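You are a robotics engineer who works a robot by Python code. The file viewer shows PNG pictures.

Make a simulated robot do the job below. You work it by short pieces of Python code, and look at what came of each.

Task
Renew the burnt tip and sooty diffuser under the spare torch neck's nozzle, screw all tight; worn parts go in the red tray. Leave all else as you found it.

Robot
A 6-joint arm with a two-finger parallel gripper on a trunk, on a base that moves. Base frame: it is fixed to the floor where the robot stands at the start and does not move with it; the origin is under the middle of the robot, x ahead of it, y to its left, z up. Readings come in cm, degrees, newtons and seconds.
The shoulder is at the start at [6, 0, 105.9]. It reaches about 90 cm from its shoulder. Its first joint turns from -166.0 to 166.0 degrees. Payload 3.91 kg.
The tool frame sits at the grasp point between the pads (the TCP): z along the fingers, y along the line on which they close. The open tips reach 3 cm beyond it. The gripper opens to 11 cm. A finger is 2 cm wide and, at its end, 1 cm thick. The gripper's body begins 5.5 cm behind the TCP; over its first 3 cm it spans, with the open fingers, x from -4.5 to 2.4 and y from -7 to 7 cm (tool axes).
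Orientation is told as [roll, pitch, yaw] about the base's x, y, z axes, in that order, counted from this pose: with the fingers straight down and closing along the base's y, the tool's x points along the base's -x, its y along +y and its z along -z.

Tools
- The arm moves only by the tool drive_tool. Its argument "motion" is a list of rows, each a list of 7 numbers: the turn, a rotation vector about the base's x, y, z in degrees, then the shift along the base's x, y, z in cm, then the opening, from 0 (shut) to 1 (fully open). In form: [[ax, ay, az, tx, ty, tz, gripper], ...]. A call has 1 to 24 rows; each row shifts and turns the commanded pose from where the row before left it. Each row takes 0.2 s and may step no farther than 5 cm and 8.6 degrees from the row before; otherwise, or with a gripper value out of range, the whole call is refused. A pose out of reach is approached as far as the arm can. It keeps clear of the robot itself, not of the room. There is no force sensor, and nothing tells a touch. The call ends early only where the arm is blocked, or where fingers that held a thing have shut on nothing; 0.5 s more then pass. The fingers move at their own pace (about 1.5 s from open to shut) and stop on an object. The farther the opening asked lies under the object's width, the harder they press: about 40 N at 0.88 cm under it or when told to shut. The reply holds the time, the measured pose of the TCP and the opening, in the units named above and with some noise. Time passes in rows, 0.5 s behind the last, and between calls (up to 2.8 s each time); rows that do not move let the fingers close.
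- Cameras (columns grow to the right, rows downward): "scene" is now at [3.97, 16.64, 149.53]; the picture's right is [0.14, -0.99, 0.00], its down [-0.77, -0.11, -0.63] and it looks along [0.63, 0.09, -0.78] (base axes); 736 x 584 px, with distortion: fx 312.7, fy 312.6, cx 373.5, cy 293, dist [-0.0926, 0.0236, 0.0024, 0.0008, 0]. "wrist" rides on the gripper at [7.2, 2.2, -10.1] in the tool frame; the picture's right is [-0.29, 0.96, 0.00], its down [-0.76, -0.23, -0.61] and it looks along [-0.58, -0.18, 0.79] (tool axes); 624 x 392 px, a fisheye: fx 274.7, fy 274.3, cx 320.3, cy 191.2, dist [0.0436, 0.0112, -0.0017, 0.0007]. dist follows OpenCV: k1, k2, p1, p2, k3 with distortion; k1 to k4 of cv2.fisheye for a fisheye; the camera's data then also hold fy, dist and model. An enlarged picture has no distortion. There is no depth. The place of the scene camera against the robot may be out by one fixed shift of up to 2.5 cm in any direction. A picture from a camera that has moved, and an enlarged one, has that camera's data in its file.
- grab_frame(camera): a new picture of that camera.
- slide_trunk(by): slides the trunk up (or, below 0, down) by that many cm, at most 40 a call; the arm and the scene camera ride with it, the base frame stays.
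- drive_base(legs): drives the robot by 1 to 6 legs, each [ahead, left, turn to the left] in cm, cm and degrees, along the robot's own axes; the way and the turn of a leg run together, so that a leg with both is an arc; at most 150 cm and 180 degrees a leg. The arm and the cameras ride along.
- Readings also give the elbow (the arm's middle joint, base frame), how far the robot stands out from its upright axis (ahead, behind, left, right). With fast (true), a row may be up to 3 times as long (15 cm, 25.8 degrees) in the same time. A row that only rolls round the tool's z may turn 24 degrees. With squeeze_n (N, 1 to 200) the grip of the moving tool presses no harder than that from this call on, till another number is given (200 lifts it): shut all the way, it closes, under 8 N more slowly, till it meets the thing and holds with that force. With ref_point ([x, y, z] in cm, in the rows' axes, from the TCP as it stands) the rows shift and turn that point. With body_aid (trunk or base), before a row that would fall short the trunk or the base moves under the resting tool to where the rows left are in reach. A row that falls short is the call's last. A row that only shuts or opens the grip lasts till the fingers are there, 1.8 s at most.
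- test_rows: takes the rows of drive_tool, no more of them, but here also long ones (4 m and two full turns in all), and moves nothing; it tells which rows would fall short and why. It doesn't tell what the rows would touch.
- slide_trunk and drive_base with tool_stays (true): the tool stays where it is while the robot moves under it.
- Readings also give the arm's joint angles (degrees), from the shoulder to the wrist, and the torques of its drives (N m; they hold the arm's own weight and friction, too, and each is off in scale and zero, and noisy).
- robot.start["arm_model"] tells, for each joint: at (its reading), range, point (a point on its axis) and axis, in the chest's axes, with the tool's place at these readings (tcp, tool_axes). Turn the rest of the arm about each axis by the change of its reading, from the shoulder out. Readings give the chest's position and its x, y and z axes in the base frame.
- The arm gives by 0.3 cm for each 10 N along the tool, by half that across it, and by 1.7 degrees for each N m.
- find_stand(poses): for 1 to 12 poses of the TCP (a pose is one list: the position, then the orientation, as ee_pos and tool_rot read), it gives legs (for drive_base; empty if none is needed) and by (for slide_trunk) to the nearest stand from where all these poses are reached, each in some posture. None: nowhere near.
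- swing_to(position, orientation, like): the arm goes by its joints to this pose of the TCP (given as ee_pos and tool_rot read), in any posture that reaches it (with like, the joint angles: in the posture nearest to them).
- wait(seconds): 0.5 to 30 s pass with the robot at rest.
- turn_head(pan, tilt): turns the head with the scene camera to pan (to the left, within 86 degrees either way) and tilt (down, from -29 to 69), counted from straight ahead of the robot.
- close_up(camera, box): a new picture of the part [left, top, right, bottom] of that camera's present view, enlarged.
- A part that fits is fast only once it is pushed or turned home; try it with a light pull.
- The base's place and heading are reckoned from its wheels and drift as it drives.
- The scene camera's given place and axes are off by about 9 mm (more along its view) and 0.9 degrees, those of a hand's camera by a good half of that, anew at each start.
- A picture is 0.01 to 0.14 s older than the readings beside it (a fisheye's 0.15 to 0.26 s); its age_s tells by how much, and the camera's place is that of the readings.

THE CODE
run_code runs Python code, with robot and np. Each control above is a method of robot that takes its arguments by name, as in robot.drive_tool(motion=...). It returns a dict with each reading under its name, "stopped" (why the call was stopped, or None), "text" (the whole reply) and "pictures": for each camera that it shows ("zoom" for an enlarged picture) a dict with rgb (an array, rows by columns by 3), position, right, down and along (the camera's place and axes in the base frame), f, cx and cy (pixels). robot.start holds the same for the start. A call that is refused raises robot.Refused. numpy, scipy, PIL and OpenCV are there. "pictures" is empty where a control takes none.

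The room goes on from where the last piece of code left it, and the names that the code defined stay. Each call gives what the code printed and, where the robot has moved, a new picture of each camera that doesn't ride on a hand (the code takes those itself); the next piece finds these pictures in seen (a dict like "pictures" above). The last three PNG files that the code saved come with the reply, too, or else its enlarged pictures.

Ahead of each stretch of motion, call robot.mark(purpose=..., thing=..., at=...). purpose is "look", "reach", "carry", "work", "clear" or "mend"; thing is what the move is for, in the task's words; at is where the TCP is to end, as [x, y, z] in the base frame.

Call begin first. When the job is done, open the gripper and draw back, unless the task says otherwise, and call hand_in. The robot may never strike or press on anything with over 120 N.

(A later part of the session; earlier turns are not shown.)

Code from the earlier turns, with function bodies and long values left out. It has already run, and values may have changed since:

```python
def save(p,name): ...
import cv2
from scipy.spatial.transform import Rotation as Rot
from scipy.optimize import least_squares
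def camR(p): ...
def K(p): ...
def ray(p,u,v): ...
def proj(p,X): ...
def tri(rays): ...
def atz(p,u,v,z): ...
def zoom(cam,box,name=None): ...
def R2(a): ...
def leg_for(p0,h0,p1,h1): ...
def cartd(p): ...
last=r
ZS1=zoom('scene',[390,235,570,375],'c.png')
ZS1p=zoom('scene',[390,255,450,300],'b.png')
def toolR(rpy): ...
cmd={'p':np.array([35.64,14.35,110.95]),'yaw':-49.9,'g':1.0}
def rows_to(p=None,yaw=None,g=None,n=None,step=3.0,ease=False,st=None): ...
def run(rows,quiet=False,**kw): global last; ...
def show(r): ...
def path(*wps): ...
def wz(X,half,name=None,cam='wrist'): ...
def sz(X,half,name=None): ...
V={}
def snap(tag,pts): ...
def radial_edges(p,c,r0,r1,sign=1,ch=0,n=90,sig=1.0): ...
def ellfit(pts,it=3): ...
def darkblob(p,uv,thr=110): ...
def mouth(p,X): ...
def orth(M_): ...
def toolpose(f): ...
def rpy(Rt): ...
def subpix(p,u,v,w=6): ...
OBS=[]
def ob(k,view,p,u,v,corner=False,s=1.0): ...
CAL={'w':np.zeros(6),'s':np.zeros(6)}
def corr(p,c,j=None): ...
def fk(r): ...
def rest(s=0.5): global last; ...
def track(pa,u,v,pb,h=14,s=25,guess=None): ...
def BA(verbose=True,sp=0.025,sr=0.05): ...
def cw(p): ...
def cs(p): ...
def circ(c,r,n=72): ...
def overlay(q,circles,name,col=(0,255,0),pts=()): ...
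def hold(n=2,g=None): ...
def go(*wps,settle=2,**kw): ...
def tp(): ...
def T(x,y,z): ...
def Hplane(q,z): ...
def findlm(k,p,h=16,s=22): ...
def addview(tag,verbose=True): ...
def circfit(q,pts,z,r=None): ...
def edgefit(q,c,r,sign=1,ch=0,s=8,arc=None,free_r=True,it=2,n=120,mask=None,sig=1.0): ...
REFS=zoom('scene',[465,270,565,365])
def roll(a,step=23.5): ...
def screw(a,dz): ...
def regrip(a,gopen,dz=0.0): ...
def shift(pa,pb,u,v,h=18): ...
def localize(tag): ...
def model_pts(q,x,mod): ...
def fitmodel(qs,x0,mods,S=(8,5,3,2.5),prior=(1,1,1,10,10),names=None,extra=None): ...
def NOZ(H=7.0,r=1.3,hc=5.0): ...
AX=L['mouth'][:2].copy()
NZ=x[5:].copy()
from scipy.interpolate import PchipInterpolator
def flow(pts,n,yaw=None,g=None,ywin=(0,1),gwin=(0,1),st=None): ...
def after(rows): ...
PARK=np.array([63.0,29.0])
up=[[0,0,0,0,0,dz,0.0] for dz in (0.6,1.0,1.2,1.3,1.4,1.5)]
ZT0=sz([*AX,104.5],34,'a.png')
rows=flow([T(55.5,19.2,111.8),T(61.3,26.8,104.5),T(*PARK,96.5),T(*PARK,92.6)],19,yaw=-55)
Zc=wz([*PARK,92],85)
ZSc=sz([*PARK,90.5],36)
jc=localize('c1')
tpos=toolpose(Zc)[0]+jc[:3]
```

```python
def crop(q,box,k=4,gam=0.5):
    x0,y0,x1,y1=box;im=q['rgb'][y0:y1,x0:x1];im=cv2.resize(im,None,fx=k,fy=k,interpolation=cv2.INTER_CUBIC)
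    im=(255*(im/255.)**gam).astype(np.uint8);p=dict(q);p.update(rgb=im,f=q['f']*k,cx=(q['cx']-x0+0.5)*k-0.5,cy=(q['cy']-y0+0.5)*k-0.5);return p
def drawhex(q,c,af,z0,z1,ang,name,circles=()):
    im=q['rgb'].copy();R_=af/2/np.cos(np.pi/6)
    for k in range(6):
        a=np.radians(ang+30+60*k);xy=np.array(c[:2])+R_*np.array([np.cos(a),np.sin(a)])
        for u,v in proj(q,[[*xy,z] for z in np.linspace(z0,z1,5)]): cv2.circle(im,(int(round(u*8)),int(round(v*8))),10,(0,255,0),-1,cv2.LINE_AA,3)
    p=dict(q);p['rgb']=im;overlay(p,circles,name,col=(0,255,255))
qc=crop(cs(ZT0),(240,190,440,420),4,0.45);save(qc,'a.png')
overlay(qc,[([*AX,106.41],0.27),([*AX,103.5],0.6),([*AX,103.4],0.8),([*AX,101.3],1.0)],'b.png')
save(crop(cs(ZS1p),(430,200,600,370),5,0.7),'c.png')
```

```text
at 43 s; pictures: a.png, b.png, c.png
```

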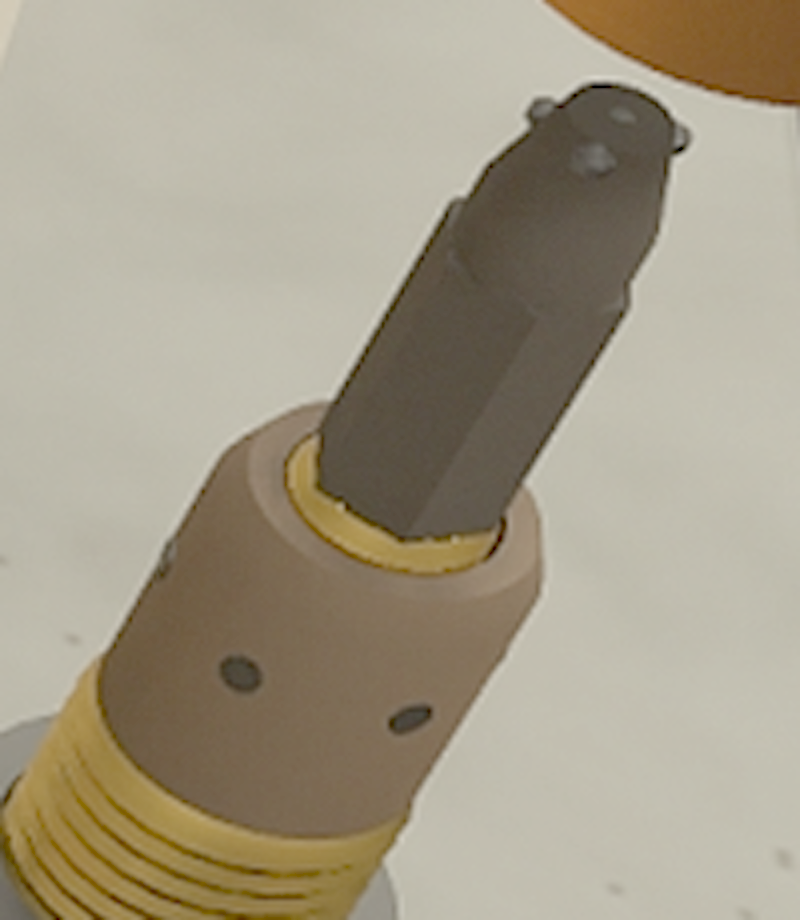

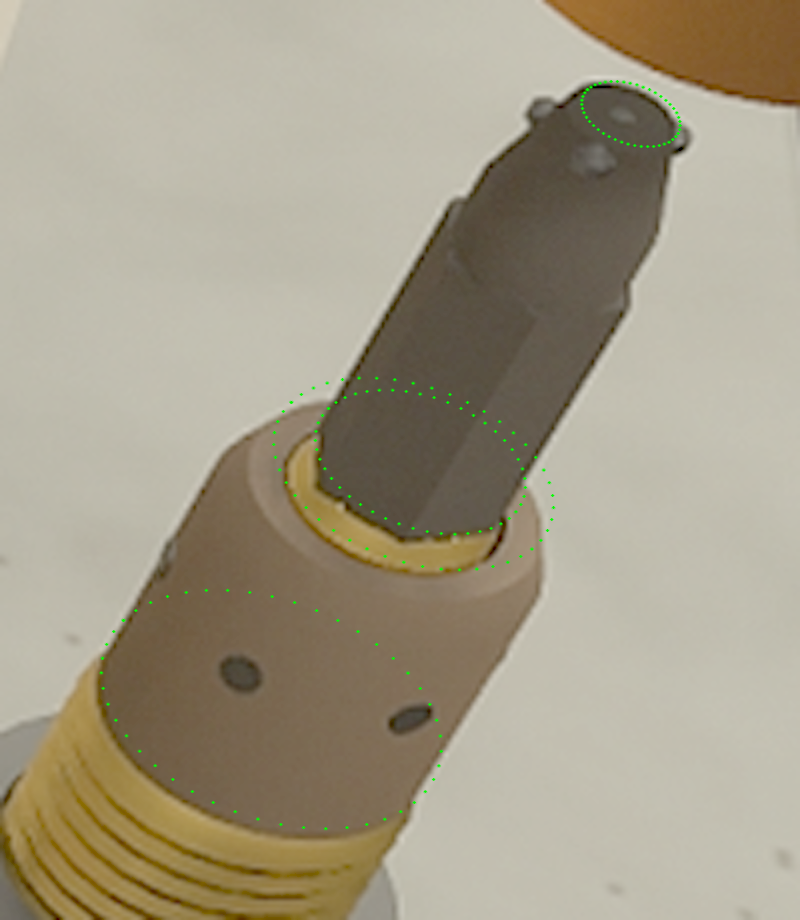

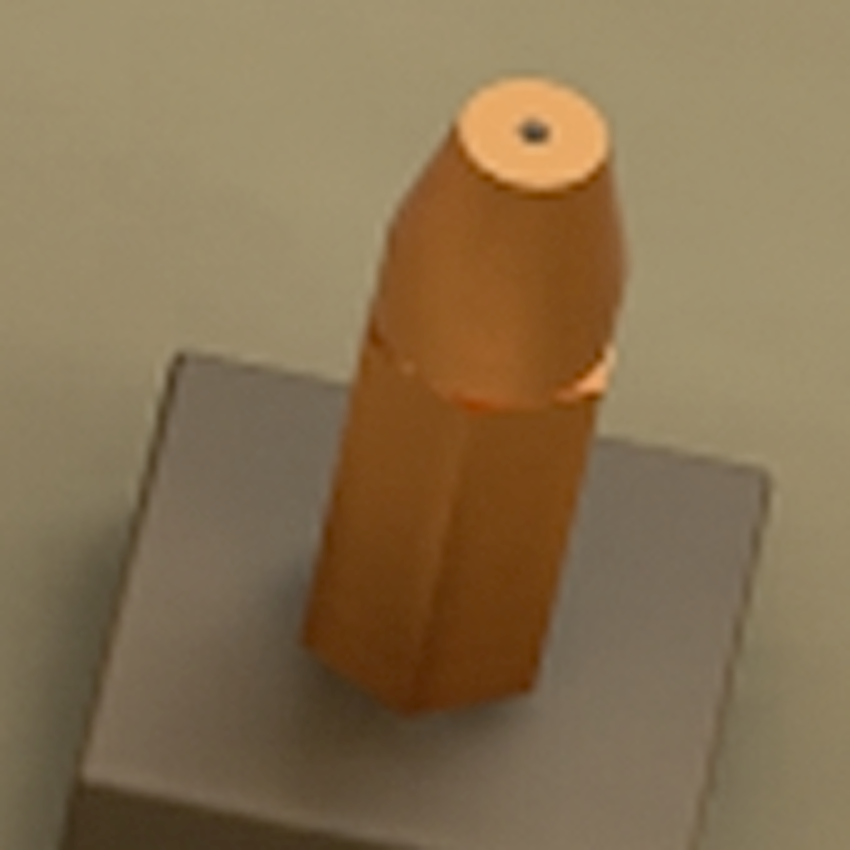

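```python
def hexfit(q,uvs,z):
    X=np.array([atz(q,u,v,z)[:2] for u,v in uvs]);best=None
    for sg in (1,-1):
      for a0 in (0,120,240):
        f=lambda x:(x[:2]+x[2]*np.array([[np.cos(np.radians(x[3]+sg*60*k)),np.sin(np.radians(x[3]+sg*60*k))] for k in range(len(X))])-X).ravel()
        s=least_squares(f,[*X.mean(0),0.55,a0])
        if best is None or s.cost<best.cost:best=s
    print('centre',best.x[:2],'R',best.x[2],'corner angle mod 60',best.x[3]%60,best.cost);return best.x
hexfit(qc,[(318,483),(406,540),(499,527)],103.4)
hexfit(qc,[(447,252),(536,313),(629,302)],105.2)
qn=crop(cs(ZS1p),(430,200,600,370),5,0.7)
hexfit(qn,[(300,642),(408,716),(535,690)],87.87)
hexfit(qn,[(366,330),(472,408),(603,390)],89.67)
```

```text
centre [50.758 12.895] R 0.5988886148719956 corner angle mod 60 57.13969458063893 5.951977110171098e-05
centre [50.801 12.759] R 0.592153589758534 corner angle mod 60 54.1999578509618 0.00025746753843526864
centre [71.112 18.766] R -0.5813322817209932 corner angle mod 60 2.159898353893084 1.339704878405116e-05
centre [71.158 18.659] R 0.581903950948332 corner angle mod 60 58.332150350358575 5.006046456443699e-05
at 43 s; pictures: none, as the robot has not moved
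```

```python
robot.mark(purpose='clear',thing="nozzle",at=[63,29,98])
run(hold(1,0.36)+[[0,0,0,0,0,dz,0.36] for dz in ()],quiet=True) if False else None
rows=hold(1,0.36);st=after(rows)
robot.mark(purpose='clear',thing="nozzle",at=[63,29,91.6])
run(rows)
Zpk=wz([*PARK,91],85);addview('c3',False)
robot.mark(purpose='reach',thing="burnt tip",at=[*map(float,AX),106.8])
rows=flow([T(*PARK,98.5),T(60.3,25.5,107.5),T(55,18.5,111.8),T(*AX,110.6)],17,yaw=-184,g=0.22,ywin=(0.05,1),gwin=(0.5,0.9))
run(rows+hold(2))
addview('d1');jd=localize('d1');print(jd);tp()
Zd=wz([*AX,104.5],52,'a.png');ZSd=sz([*AX,105],30,'b.png');ZSpk=sz([*PARK,90.3],30,'c.png')
```

```text
t 44.2 cmd [63.2  29.04 91.54] -55.0 | pos [63.21, 28.99, 91.62] [-0.2, 0.2, -55.3] w 4.0 j7 17.8 tq [0.96, -10.56, -0.74, -6.22, 0.09, 0.08, -0.01]
t 48.7 cmd [ 50.941  12.928 110.66 ] -184.0 | pos [50.68, 12.71, 110.57] [-0.2, -0.3, 176.1] w 4.0 j7 120.1 tq [0.79, -10.53, -0.79, -9.06, 0.07, 0.05, 0.03]
d1 [('lab1', -1.3, 0.2, 0.99), ('lab2', -1.8, -0.6, 0.99), ('bolt', -2.5, 1.8, 0.91), ('bolt2', -0.9, 2.0, 0.97)]
[ 0.003 -0.028  0.01  -0.002  0.008  0.032]
tool [ 50.547  12.703 110.549] [ -0.049  -0.296 176.024] cmd-tool [0.394 0.224 0.111]
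at 49 s; pictures: scene, a.png, b.png, c.png
```

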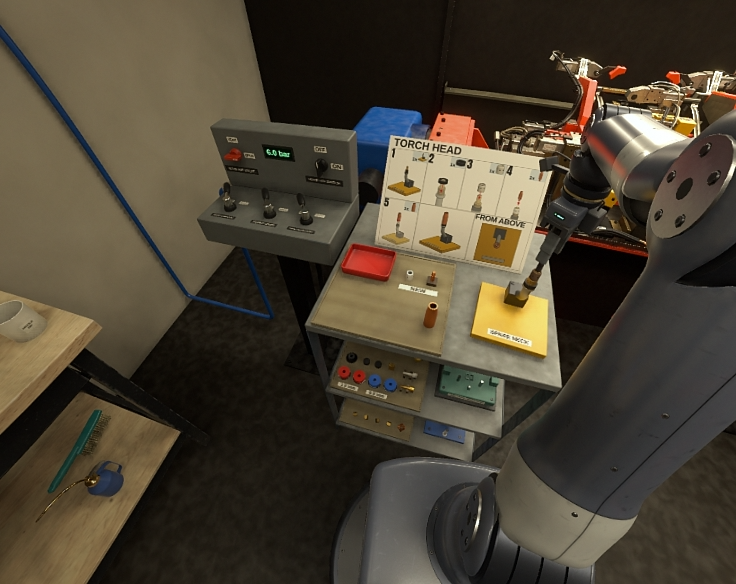

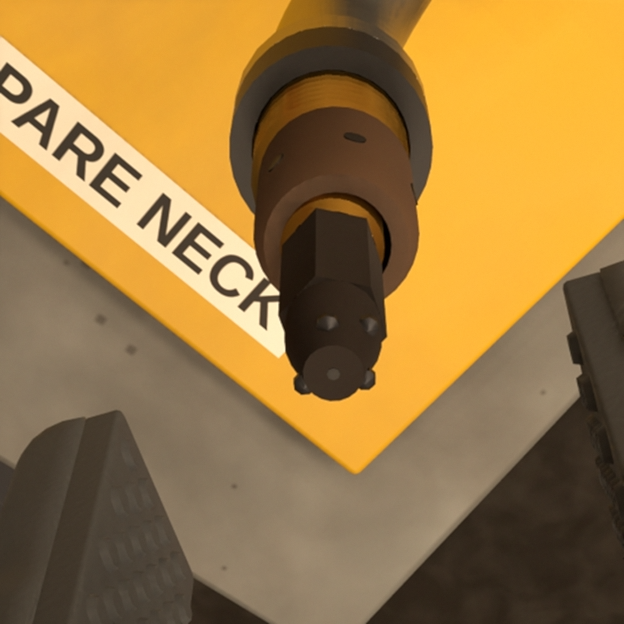

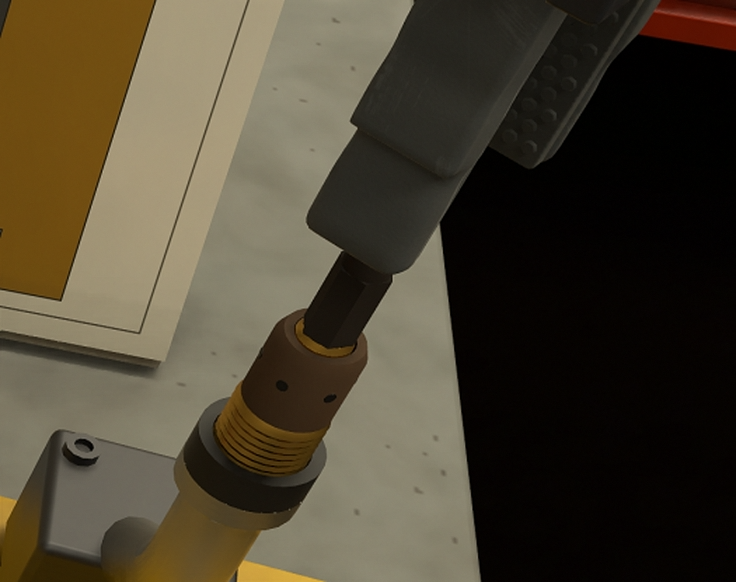

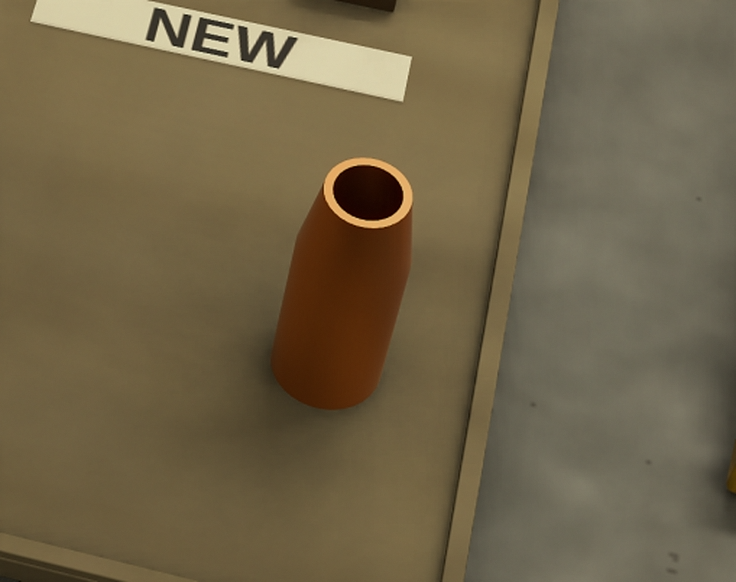

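```python
qd=corr(Zd,CAL['w'],jd)
print(atz(qd,333.5,374,106.41))
qdc=crop(qd,(235,150,435,420),3,0.5);save(qdc,'a.png')
hexfit(qd,[(281,245),(317,208),(367,218)],103.4)
ob('oldtip','d1',Zd,333.5,374)
overlay(qd,[([*AX,106.41],0.3),([*AX,103.4],0.6),([*AX,103.25],0.65),([*AX,103.25],0.85),([*AX,101.25],1.0),([*AX,99.83],1.35)],'b.png')
print(last['text'])
```

```text
[ 50.734  12.913 106.41 ]
centre [50.73  12.915] R 0.5894194649728975 corner angle mod 60 56.686731771188896 9.879793456077715e-05
t: 48.7
ee_pos: [50.68, 12.71, 110.57]
tool_rot: [-0.2, -0.3, 176.1]
grip_width: 4.0
joint angles: [14.0, 27.4, 0.0, 72.3, -0.2, 80.5, 120.1]
joint torques: [0.79, -10.53, -0.79, -9.06, 0.07, 0.05, 0.03]
elbow: [36.5, 41.81, 139.53]
joints allow a turn about the tool's z of: [50.0, -290.0]
trunk travel left (down, up): [-49.9, 9.1]
robot x, y, heading: [26.16, 59.3, -49.7]
stands out: [60.5, 29.6, 29.6, 29.6]
chest position: [26.38, 59.23, 105.82]
chest axes: [[0.6443, -0.7647, -0.0007], [0.7647, 0.6443, -0.0002], [0.0006, -0.0004, 1.0]]
head pan, tilt: [7.8, 50.9]
at 49 s; pictures: a.png, b.png
```

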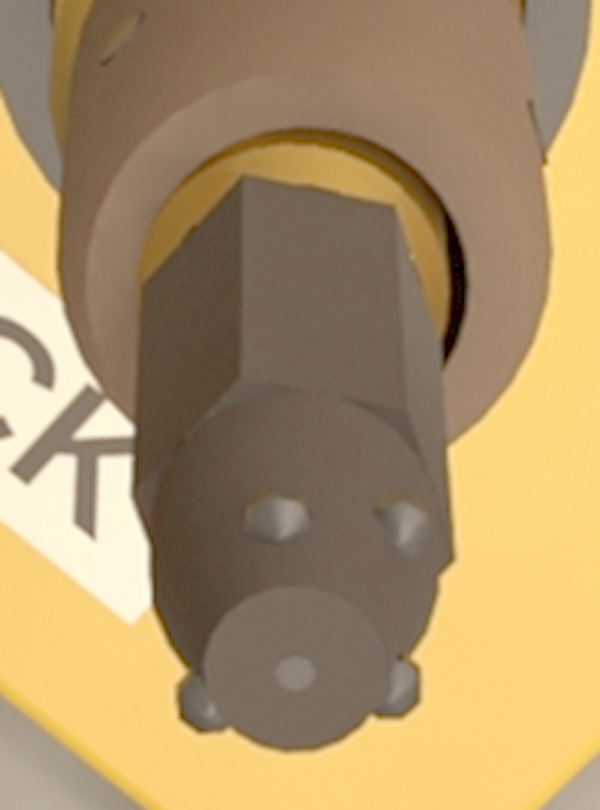

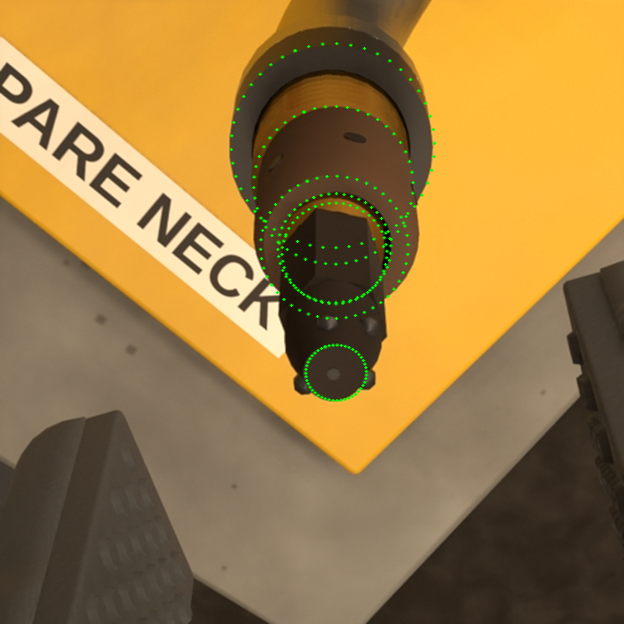

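```python
AX=np.array([50.737,12.9])
def where(tag):
    addview(tag,False);j=localize(tag);p,Rt=toolpose(V[tag]['full'])
    Rj=Rot.from_rotvec(np.radians(j[3:])).as_matrix();pc=V[tag]['full']['position'];p=pc+j[:3]+Rj@(p-pc);Rt=Rj@Rt
    print(tag,'n',sum(o[1]==tag for o in OBS),'tool',p,rpy(Rt),'cmd-tool',cmd['p']-p);return p,Rt,j
rows=flow([[51.04,13.05,108.6],[51.04,13.05,106.88]],4,g=0.2,gwin=(0,0.25))
run(rows+hold(2))
p,Rt,j=where('d2');Zd2=wz([*AX,104.5],60);q=corr(Zd2,CAL['w'],j)
overlay(q,[([*AX,106.41],0.3),([*AX,103.4],0.6),([*AX,101.25],1.0)],'a.png',pts=[p+Rt@[0,0,3]]);sz([*AX,105],30,'b.png');0
```

```text
t 50.2 cmd [ 51.04  13.05 106.88] -184.0 | pos [51.13, 13.01, 106.87] [-0.2, -0.2, 176.1] w 4.0 j7 120.8 tq [0.99, -10.74, -0.59, -8.58, 0.07, 0.07, 0.03]
d2 n 4 tool [ 51.01   12.923 106.858] [ -0.118  -0.2   176.049] cmd-tool [0.03  0.127 0.022]
at 50 s; pictures: scene, a.png, b.png
```

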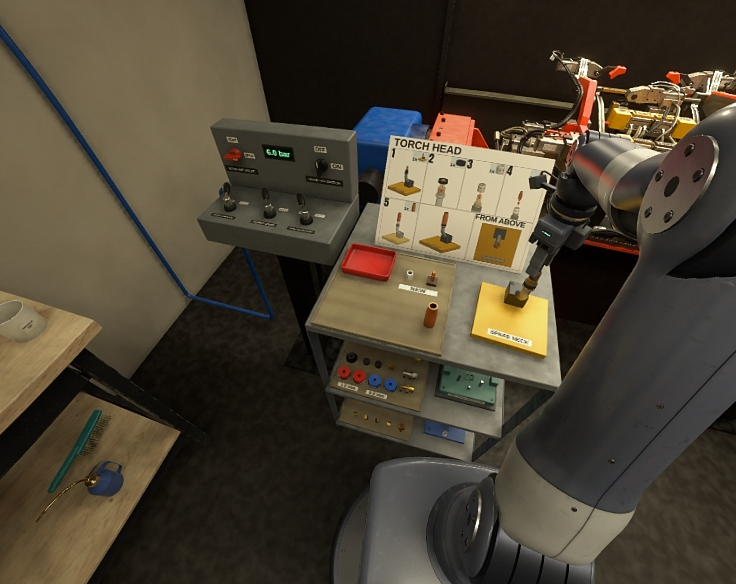

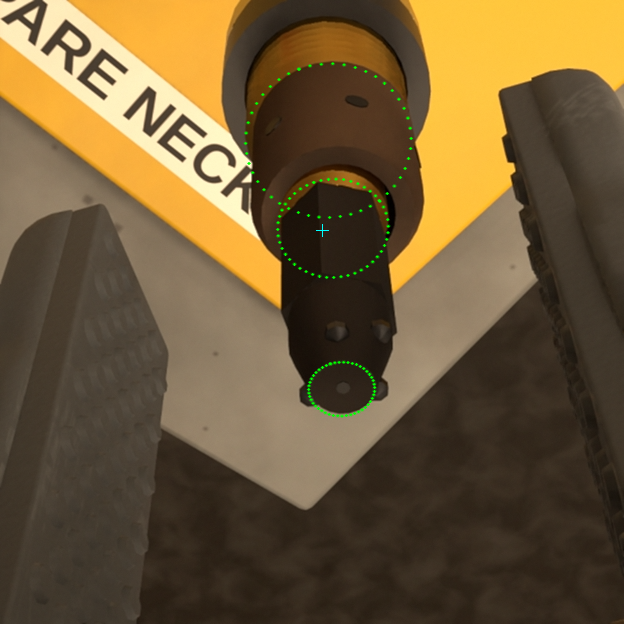

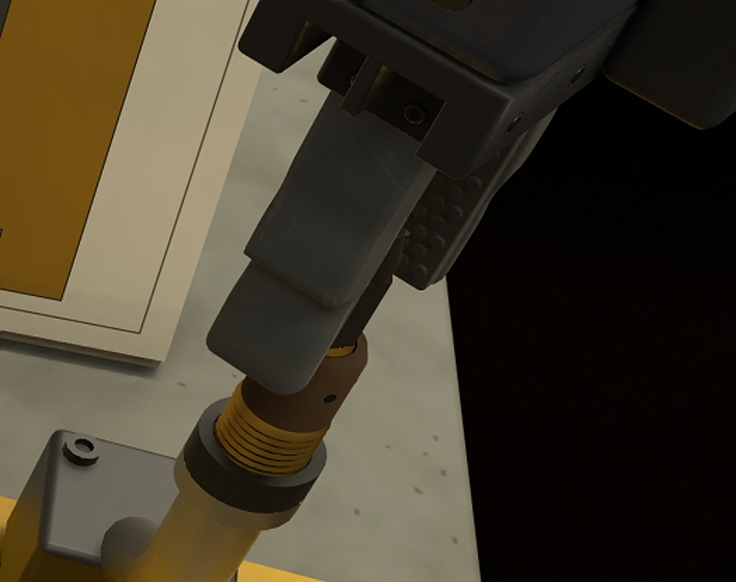

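```python
print(last['joint angles'],last['chest position'])
run([[0,0,0,-0.06,-0.01,0,0.16]]*2+hold(2,0.16));print(last['joint angles'],last['chest position'])
p,Rt,j=where('d3')
save(wz([*AX,104.5],60),'a.png')
```

```text
[13.3, 29.0, 0.0, 76.4, -0.1, 74.7, 120.8] [26.38, 59.23, 105.82]
t 51.6 cmd [ 50.92  13.03 106.88] -184.0 | pos [51.05, 12.89, 106.7] [-0.2, -0.2, 176.1] w 1.77 j7 120.6 tq [0.54, -10.61, -0.32, -8.95, 0.09, 0.07, -0.02]
[13.5, 29.0, 0.0, 76.5, -0.1, 74.6, 120.6] [26.38, 59.23, 105.82]
d3 n 4 tool [ 50.891  12.883 106.828] [ -0.152  -0.276 176.103] cmd-tool [0.029 0.147 0.052]
at 52 s; pictures: scene, a.png
```

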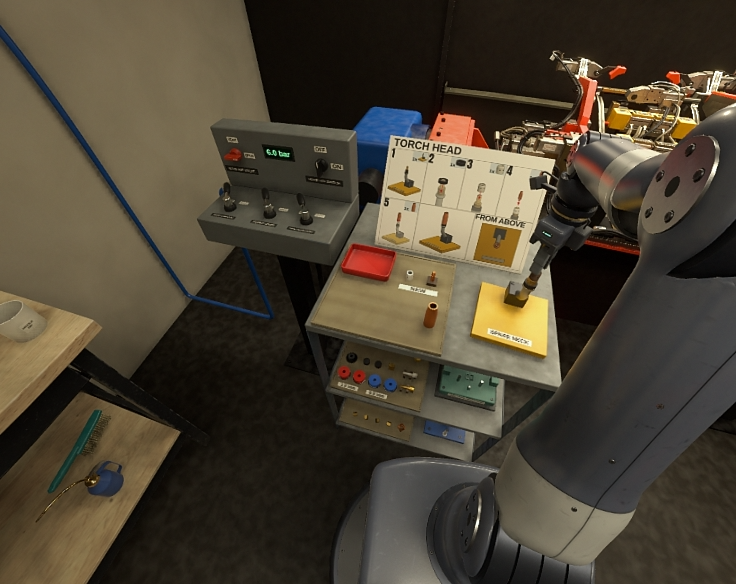

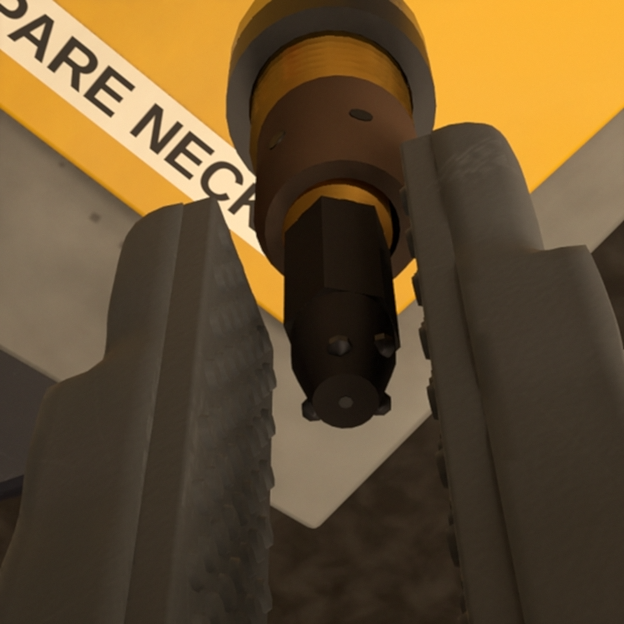

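```python
robot.mark(purpose='work',thing="burnt tip",at=[*map(float,AX),106.9])
run([[0,0,0,-0.07,0.005,0,0.16]]*2+hold(1,0.0))
BOXT=[508,250,564,300]
T1=zoom('scene',BOXT);WT1=zoom('wrist',[270,100,390,220],'a.png')
run(roll(20,7)+roll(40,14)+hold(1))
WT2=zoom('wrist',[270,100,390,220],'b.png');T2=zoom('scene',BOXT,'c.png');where('d4');0
```

```text
t 52.6 cmd [ 50.78  13.04 106.88] -184.0 | pos [50.79, 12.91, 106.79] [-0.1, -0.2, 176.1] w 1.01 j7 120.4 tq [-0.06, -10.99, -0.77, -7.49, 0.29, 0.66, 0.04]
t 54.2 cmd [ 50.78  13.04 106.88] -124.0 | pos [50.84, 12.91, 106.88] [0.1, -0.2, -124.4] w 1.01 j7 60.7 tq [0.17, -10.45, -0.63, -6.36, 0.21, 1.02, 0.04]
d4 n 0 tool [ 50.702  12.858 106.952] [   0.216   -0.16  -124.39 ] cmd-tool [ 0.078  0.182 -0.072]
at 54 s; pictures: scene, a.png, b.png, c.png
```

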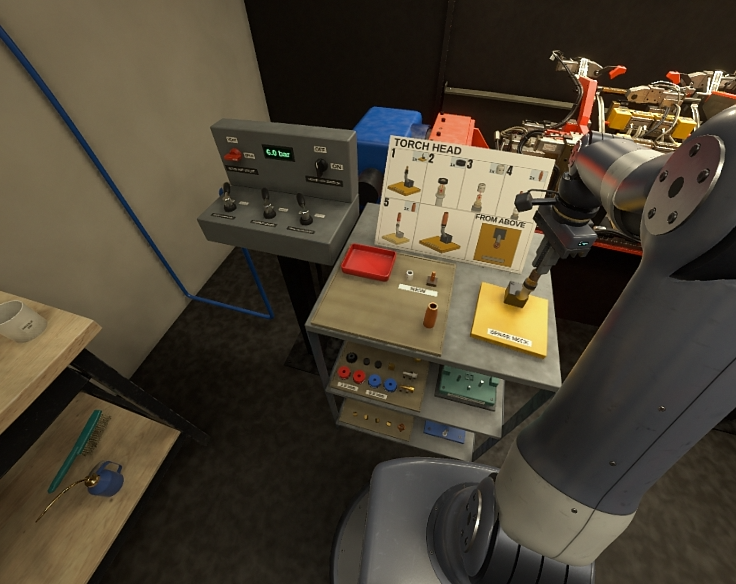

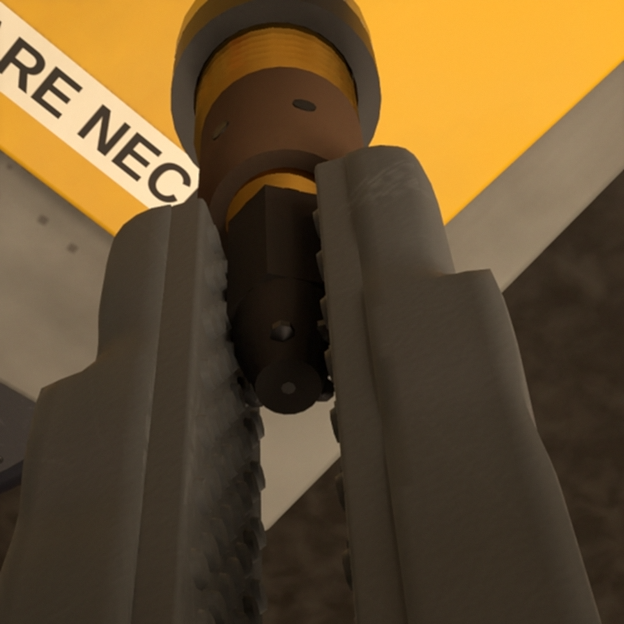

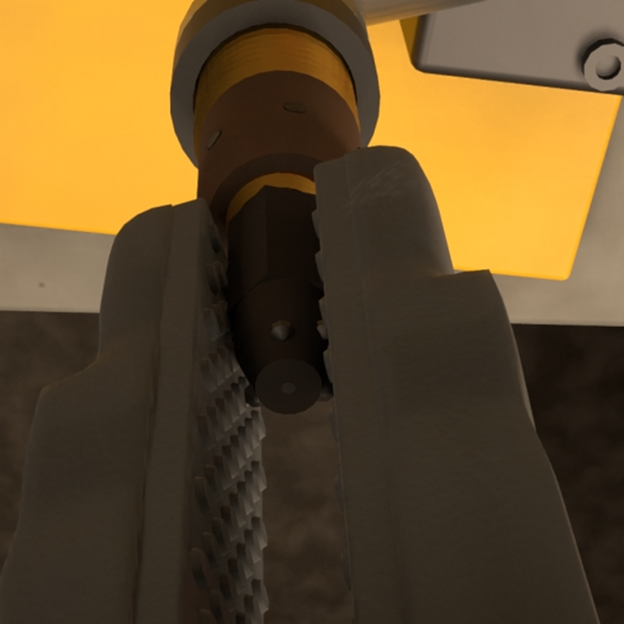

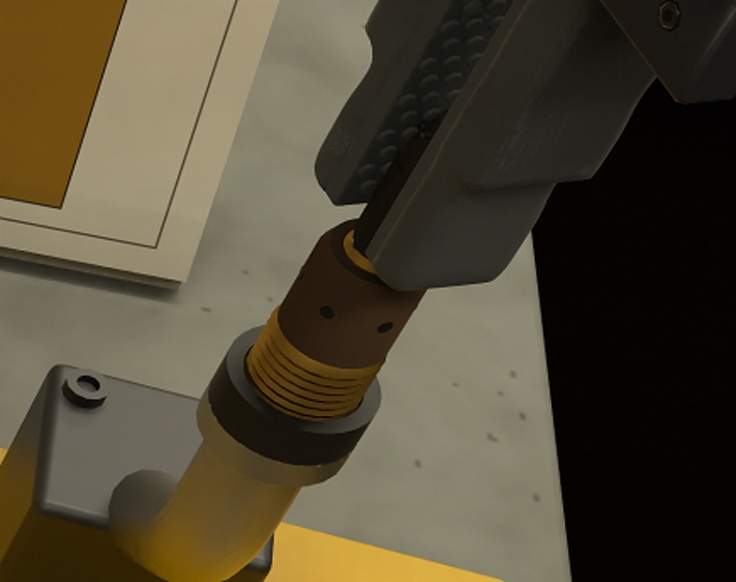

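```python
run(screw(228,0.1));WT3=zoom('wrist',[270,100,390,220],'a.png');T3=zoom('scene',BOXT)
run(regrip(-300,0.18))
run(screw(150,0.1)+screw(150,0.22)+hold(1));WT4=zoom('wrist',[270,100,390,220],'b.png');T4=zoom('scene',BOXT,'c.png');where('d5');0
```

```text
t 56.8 cmd [ 50.78  13.04 106.98] 104.0 | pos [50.88, 13.05, 106.94] [-0.2, -0.1, 104.0] w 1.01 j7 -167.8 tq [1.71, -10.37, -0.55, -7.43, -0.7, 0.49, 0.08]
t 60.7 cmd [ 50.78  13.04 106.98] -196.0 | pos [50.73, 13.02, 107.01] [-0.1, 0.1, 163.7] w 1.01 j7 132.6 tq [0.03, -10.51, -0.71, -7.54, 0.23, 0.4, -0.01]
t 64.8 cmd [ 50.78  13.04 107.3 ] 104.0 | pos [50.83, 12.98, 107.09] [-0.1, -0.1, 104.3] w 1.01 j7 -168.0 tq [2.12, -11.01, -0.55, -7.71, -0.41, 0.55, -0.04]
d5 n 8 tool [ 50.686  12.953 107.142] [ -0.128  -0.054 104.063] cmd-tool [0.094 0.087 0.158]
at 65 s; pictures: scene, a.png, b.png, c.png
```

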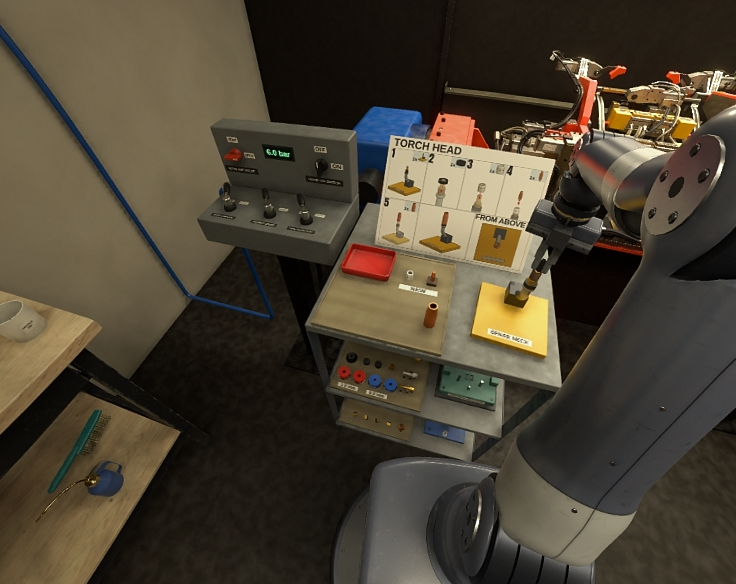

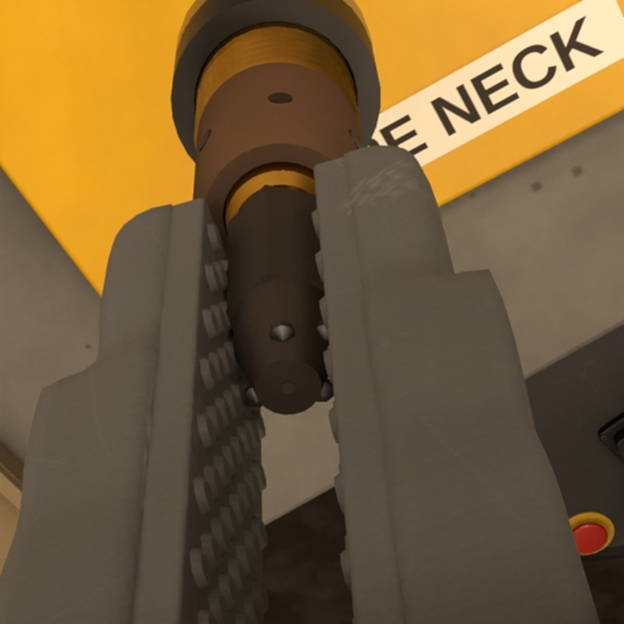

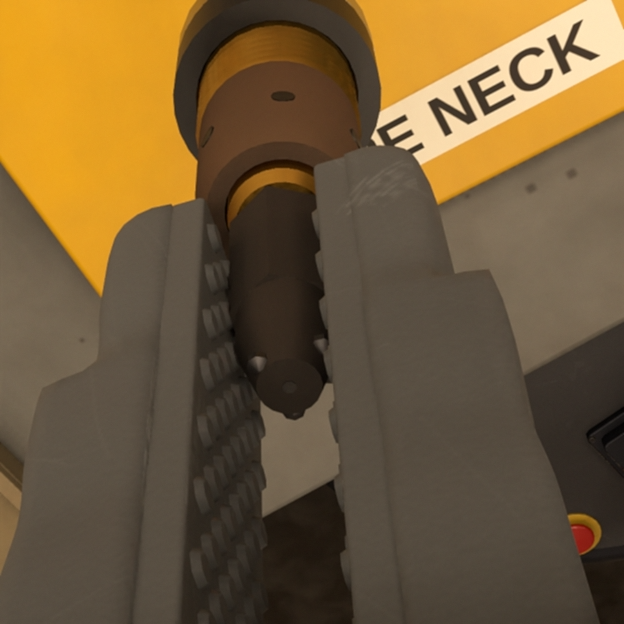

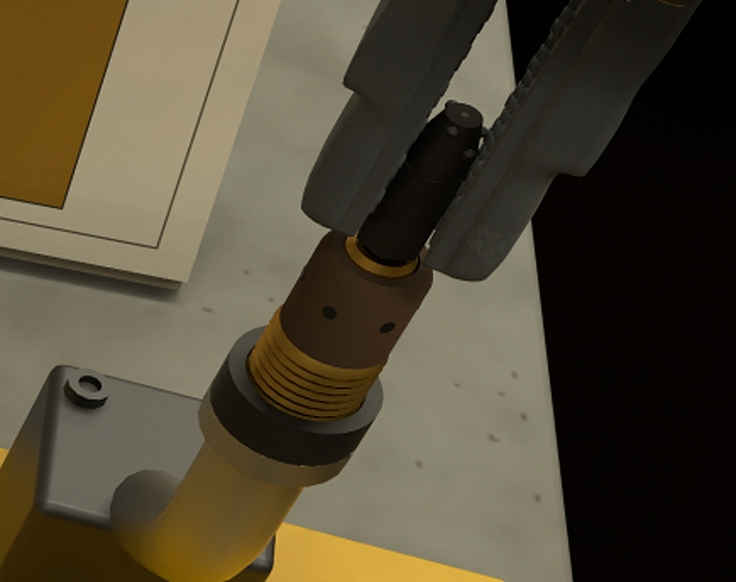

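```python
for nm,Tb in (('T2',T2),('T3',T3),('T4',T4)):
    print(nm,'bolt',shift(T1,Tb,85,386),'ins',shift(T1,Tb,300,470),'card',shift(T1,Tb,180,280),'speck',shift(T1,Tb,516,400,30))
print(shift(T3,T4,458,120),shift(T3,T4,470,275))
P3=zoom('scene',[465,270,565,365],'a.png')
for uv in ((193,355),(463,462),(347,80),(157,78),(566,184),(545,535),(392,24)):print(uv,shift(REFS,P3,*uv,12))
```

```text
T2 bolt [0.317 0.066 0.993] ins [0.923 0.19  0.993] card [0.32  0.068 0.996] speck [0.512 0.357 0.953]
T3 bolt [1.051 0.039 0.997] ins [1.585 0.036 0.996] card [0.681 0.111 0.996] speck [0.654 0.238 0.962]
T4 bolt [1.841 0.371 0.986] ins [3.33  0.381 0.983] card [1.263 0.329 0.989] speck [1.738 0.698 0.97 ]
[ 1.744 -4.189  0.906] [ 6.477 -7.926  0.993]
(193, 355) [0.586 0.418 0.984]
(463, 462) [0.854 0.668 0.989]
(347, 80) [0.635 0.32  0.96 ]
(157, 78) [0.664 0.103 0.986]
(566, 184) [0.381 0.101 0.981]
(545, 535) [0.331 1.069 0.99 ]
(392, 24) [ 16.764 -12.484   0.709]
at 65 s; pictures: a.png
```

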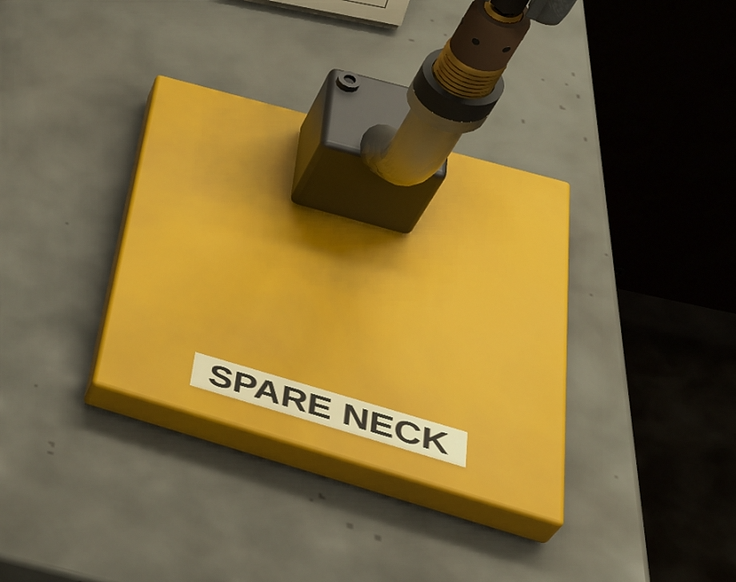

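```python
run([[0,0,0,0.07,0,0.22,0.0]]+hold(1));T5=zoom('scene',BOXT,'a.png');print(shift(T4,T5,463,117),shift(T4,T5,475,270),shift(T4,T5,300,470))
```

```text
t 65.3 cmd [ 50.85  13.04 107.52] 104.0 | pos [50.83, 12.98, 107.09] [-0.1, -0.1, 104.3] w 1.01 j7 -168.1 tq [2.14, -12.3, -0.46, -9.4, -0.51, 0.58, -0.02]
[ 1.106 -0.164  0.995] [ 1.084 -0.048  0.998] [0.892 0.074 0.997]
at 65 s; pictures: scene, a.png
```

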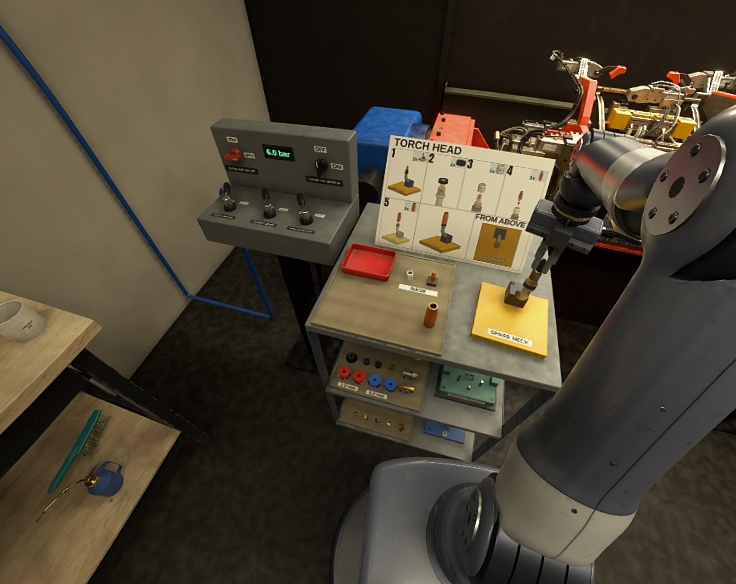

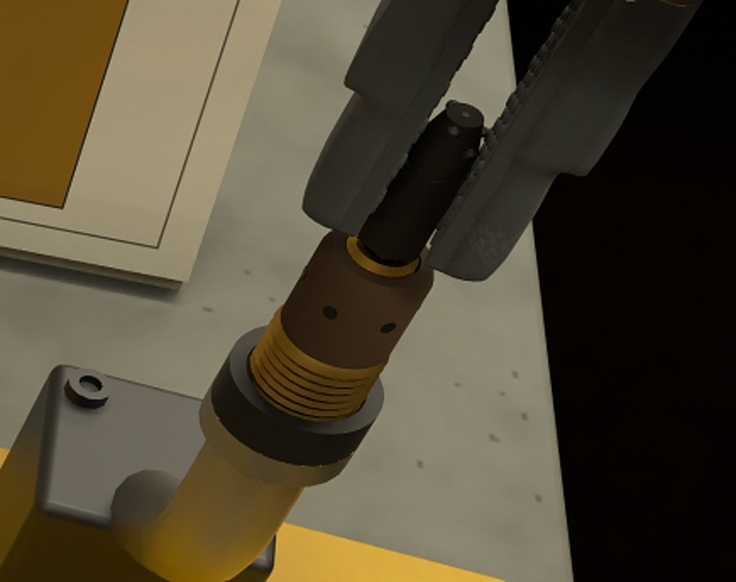

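```python
run([[0,0,0,0.03,-0.02,-0.4,0.0]]+regrip(-300,0.18))
run(screw(150,0.15)+screw(150,0.25)+hold(1));WT6=zoom('wrist',[270,100,390,220],'b.png');T6=zoom('scene',BOXT,'c.png');where('d6')
print(shift(T4,T6,463,117),shift(T4,T6,475,270),shift(T1,T6,300,470),shift(T1,T6,180,280))
```

```text
t 69.4 cmd [ 50.88  13.02 107.12] -196.0 | pos [50.81, 12.96, 107.22] [0.3, 0.2, 163.8] w 1.01 j7 132.6 tq [-0.63, -9.7, -0.72, -7.85, 0.46, 0.41, -0.02]
t 73.4 cmd [ 50.88  13.02 107.52] 104.0 | pos [50.92, 12.94, 107.23] [-0.1, -0.3, 103.7] w 1.01 j7 -167.5 tq [1.07, -13.0, -0.54, -12.82, -0.21, -0.84, 0.04]
d6 n 3 tool [ 50.816  13.137 107.255] [ -0.03   -0.378 103.55 ] cmd-tool [ 0.064 -0.117  0.265]
[ 0.896 -5.215  0.859] [ 0.568 -4.681  0.988] [ 1.316 -0.613  0.986] [ 0.865 -0.224  0.993]
at 73 s; pictures: scene, b.png, c.png
```

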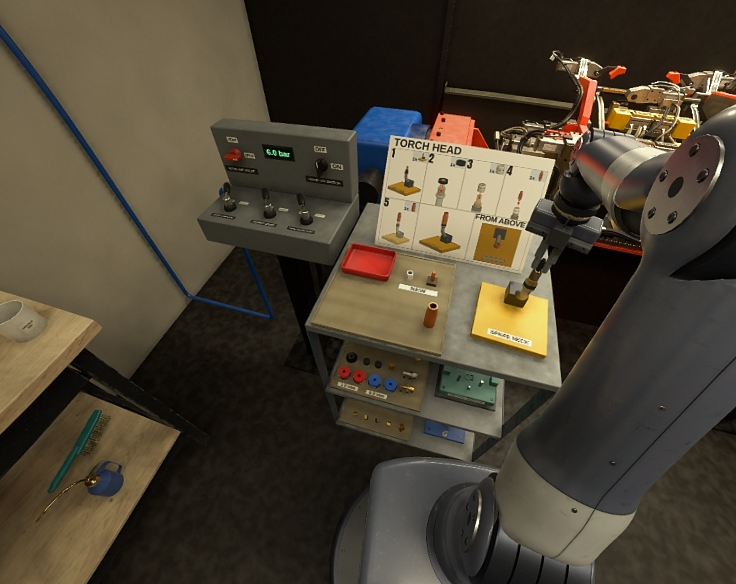

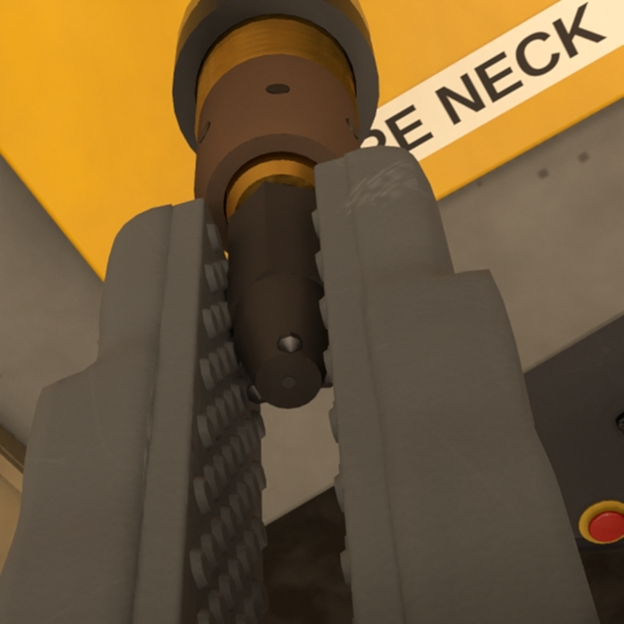

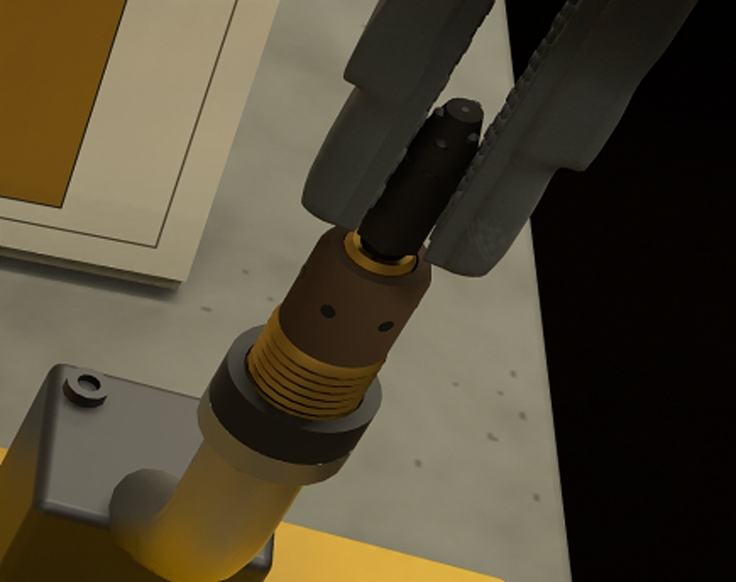

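```python
run([[0,0,0,0.0,-0.02,-0.28,0.0]]+regrip(-300,0.18))
run(screw(150,0.2));T7a=zoom('scene',BOXT)
run(screw(150,0.2)+hold(1));WT7=zoom('wrist',[270,100,390,220],'b.png');T7=zoom('scene',BOXT,'c.png');where('d7')
print(shift(T6,T7,465,110),shift(T6,T7,475,266),shift(T1,T7,300,470),shift(T1,T7,180,280))
```

```text
t 77.5 cmd [ 50.88  13.   107.24] -196.0 | pos [50.75, 12.99, 107.26] [-0.1, 0.1, 163.6] w 1.01 j7 132.6 tq [-0.33, -9.68, -0.59, -8.6, 0.35, -0.03, 0.01]
t 79.7 cmd [ 50.88  13.   107.44] -46.0 | pos [50.86, 12.85, 107.43] [-0.2, -0.1, -46.4] w 1.01 j7 -17.1 tq [-0.22, -11.52, -0.61, -8.29, 0.35, 0.95, -0.01]
t 82.2 cmd [ 50.88  13.   107.64] 104.0 | pos [50.86, 12.8, 107.65] [0.2, -0.1, 103.9] w 1.01 j7 -167.4 tq [0.93, -10.91, -0.7, -8.56, 0.06, 0.01, 0.07]
d7 n 8 tool [ 50.713  12.913 107.77 ] [  0.244   0.032 103.894] cmd-tool [ 0.167  0.087 -0.13 ]
[ 12.591 -23.096   0.943] [ 14.16  -23.19    0.989] [ 0.414 -0.178  0.987] [ 0.494 -0.019  0.996]
at 82 s; pictures: scene, b.png, c.png
```

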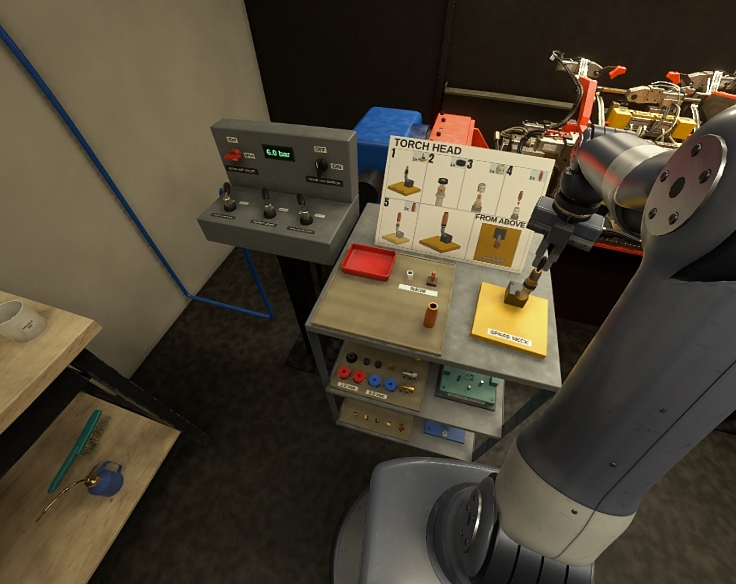

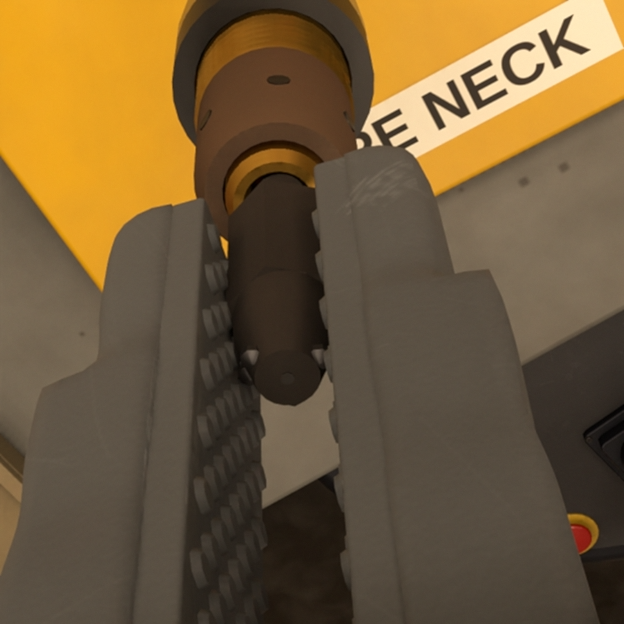

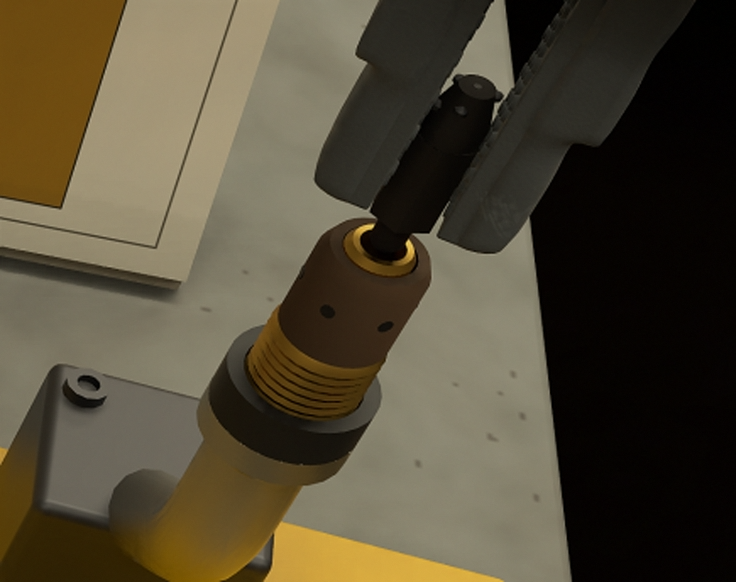

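```python
robot.mark(purpose='carry',thing="burnt tip",at=[85,27,91])
run([[0,0,0,0,0,dz,0.0] for dz in (0.5,0.9,1.1)]+hold(1))
T8=zoom('scene',[512,238,568,288]);save(crop(T8,(250,80,550,420),2,0.6),'a.png')
p,Rt,j8=where('d8');WT8=zoom('wrist',[275,95,379,199],'b.png')
ZTr=zoom('scene',[325,222,425,300],'c.png')
```

```text
t 83.4 cmd [ 50.88  13.   110.14] 104.0 | pos [50.69, 12.99, 110.0] [0.2, 0.0, 103.9] w 1.01 j7 -167.4 tq [0.61, -10.83, -0.8, -9.5, 0.05, 0.11, 0.03]
d8 n 9 tool [ 50.616  12.911 110.085] [  0.152   0.004 103.843] cmd-tool [0.264 0.089 0.055]
at 83 s; pictures: scene, a.png, b.png, c.png
```

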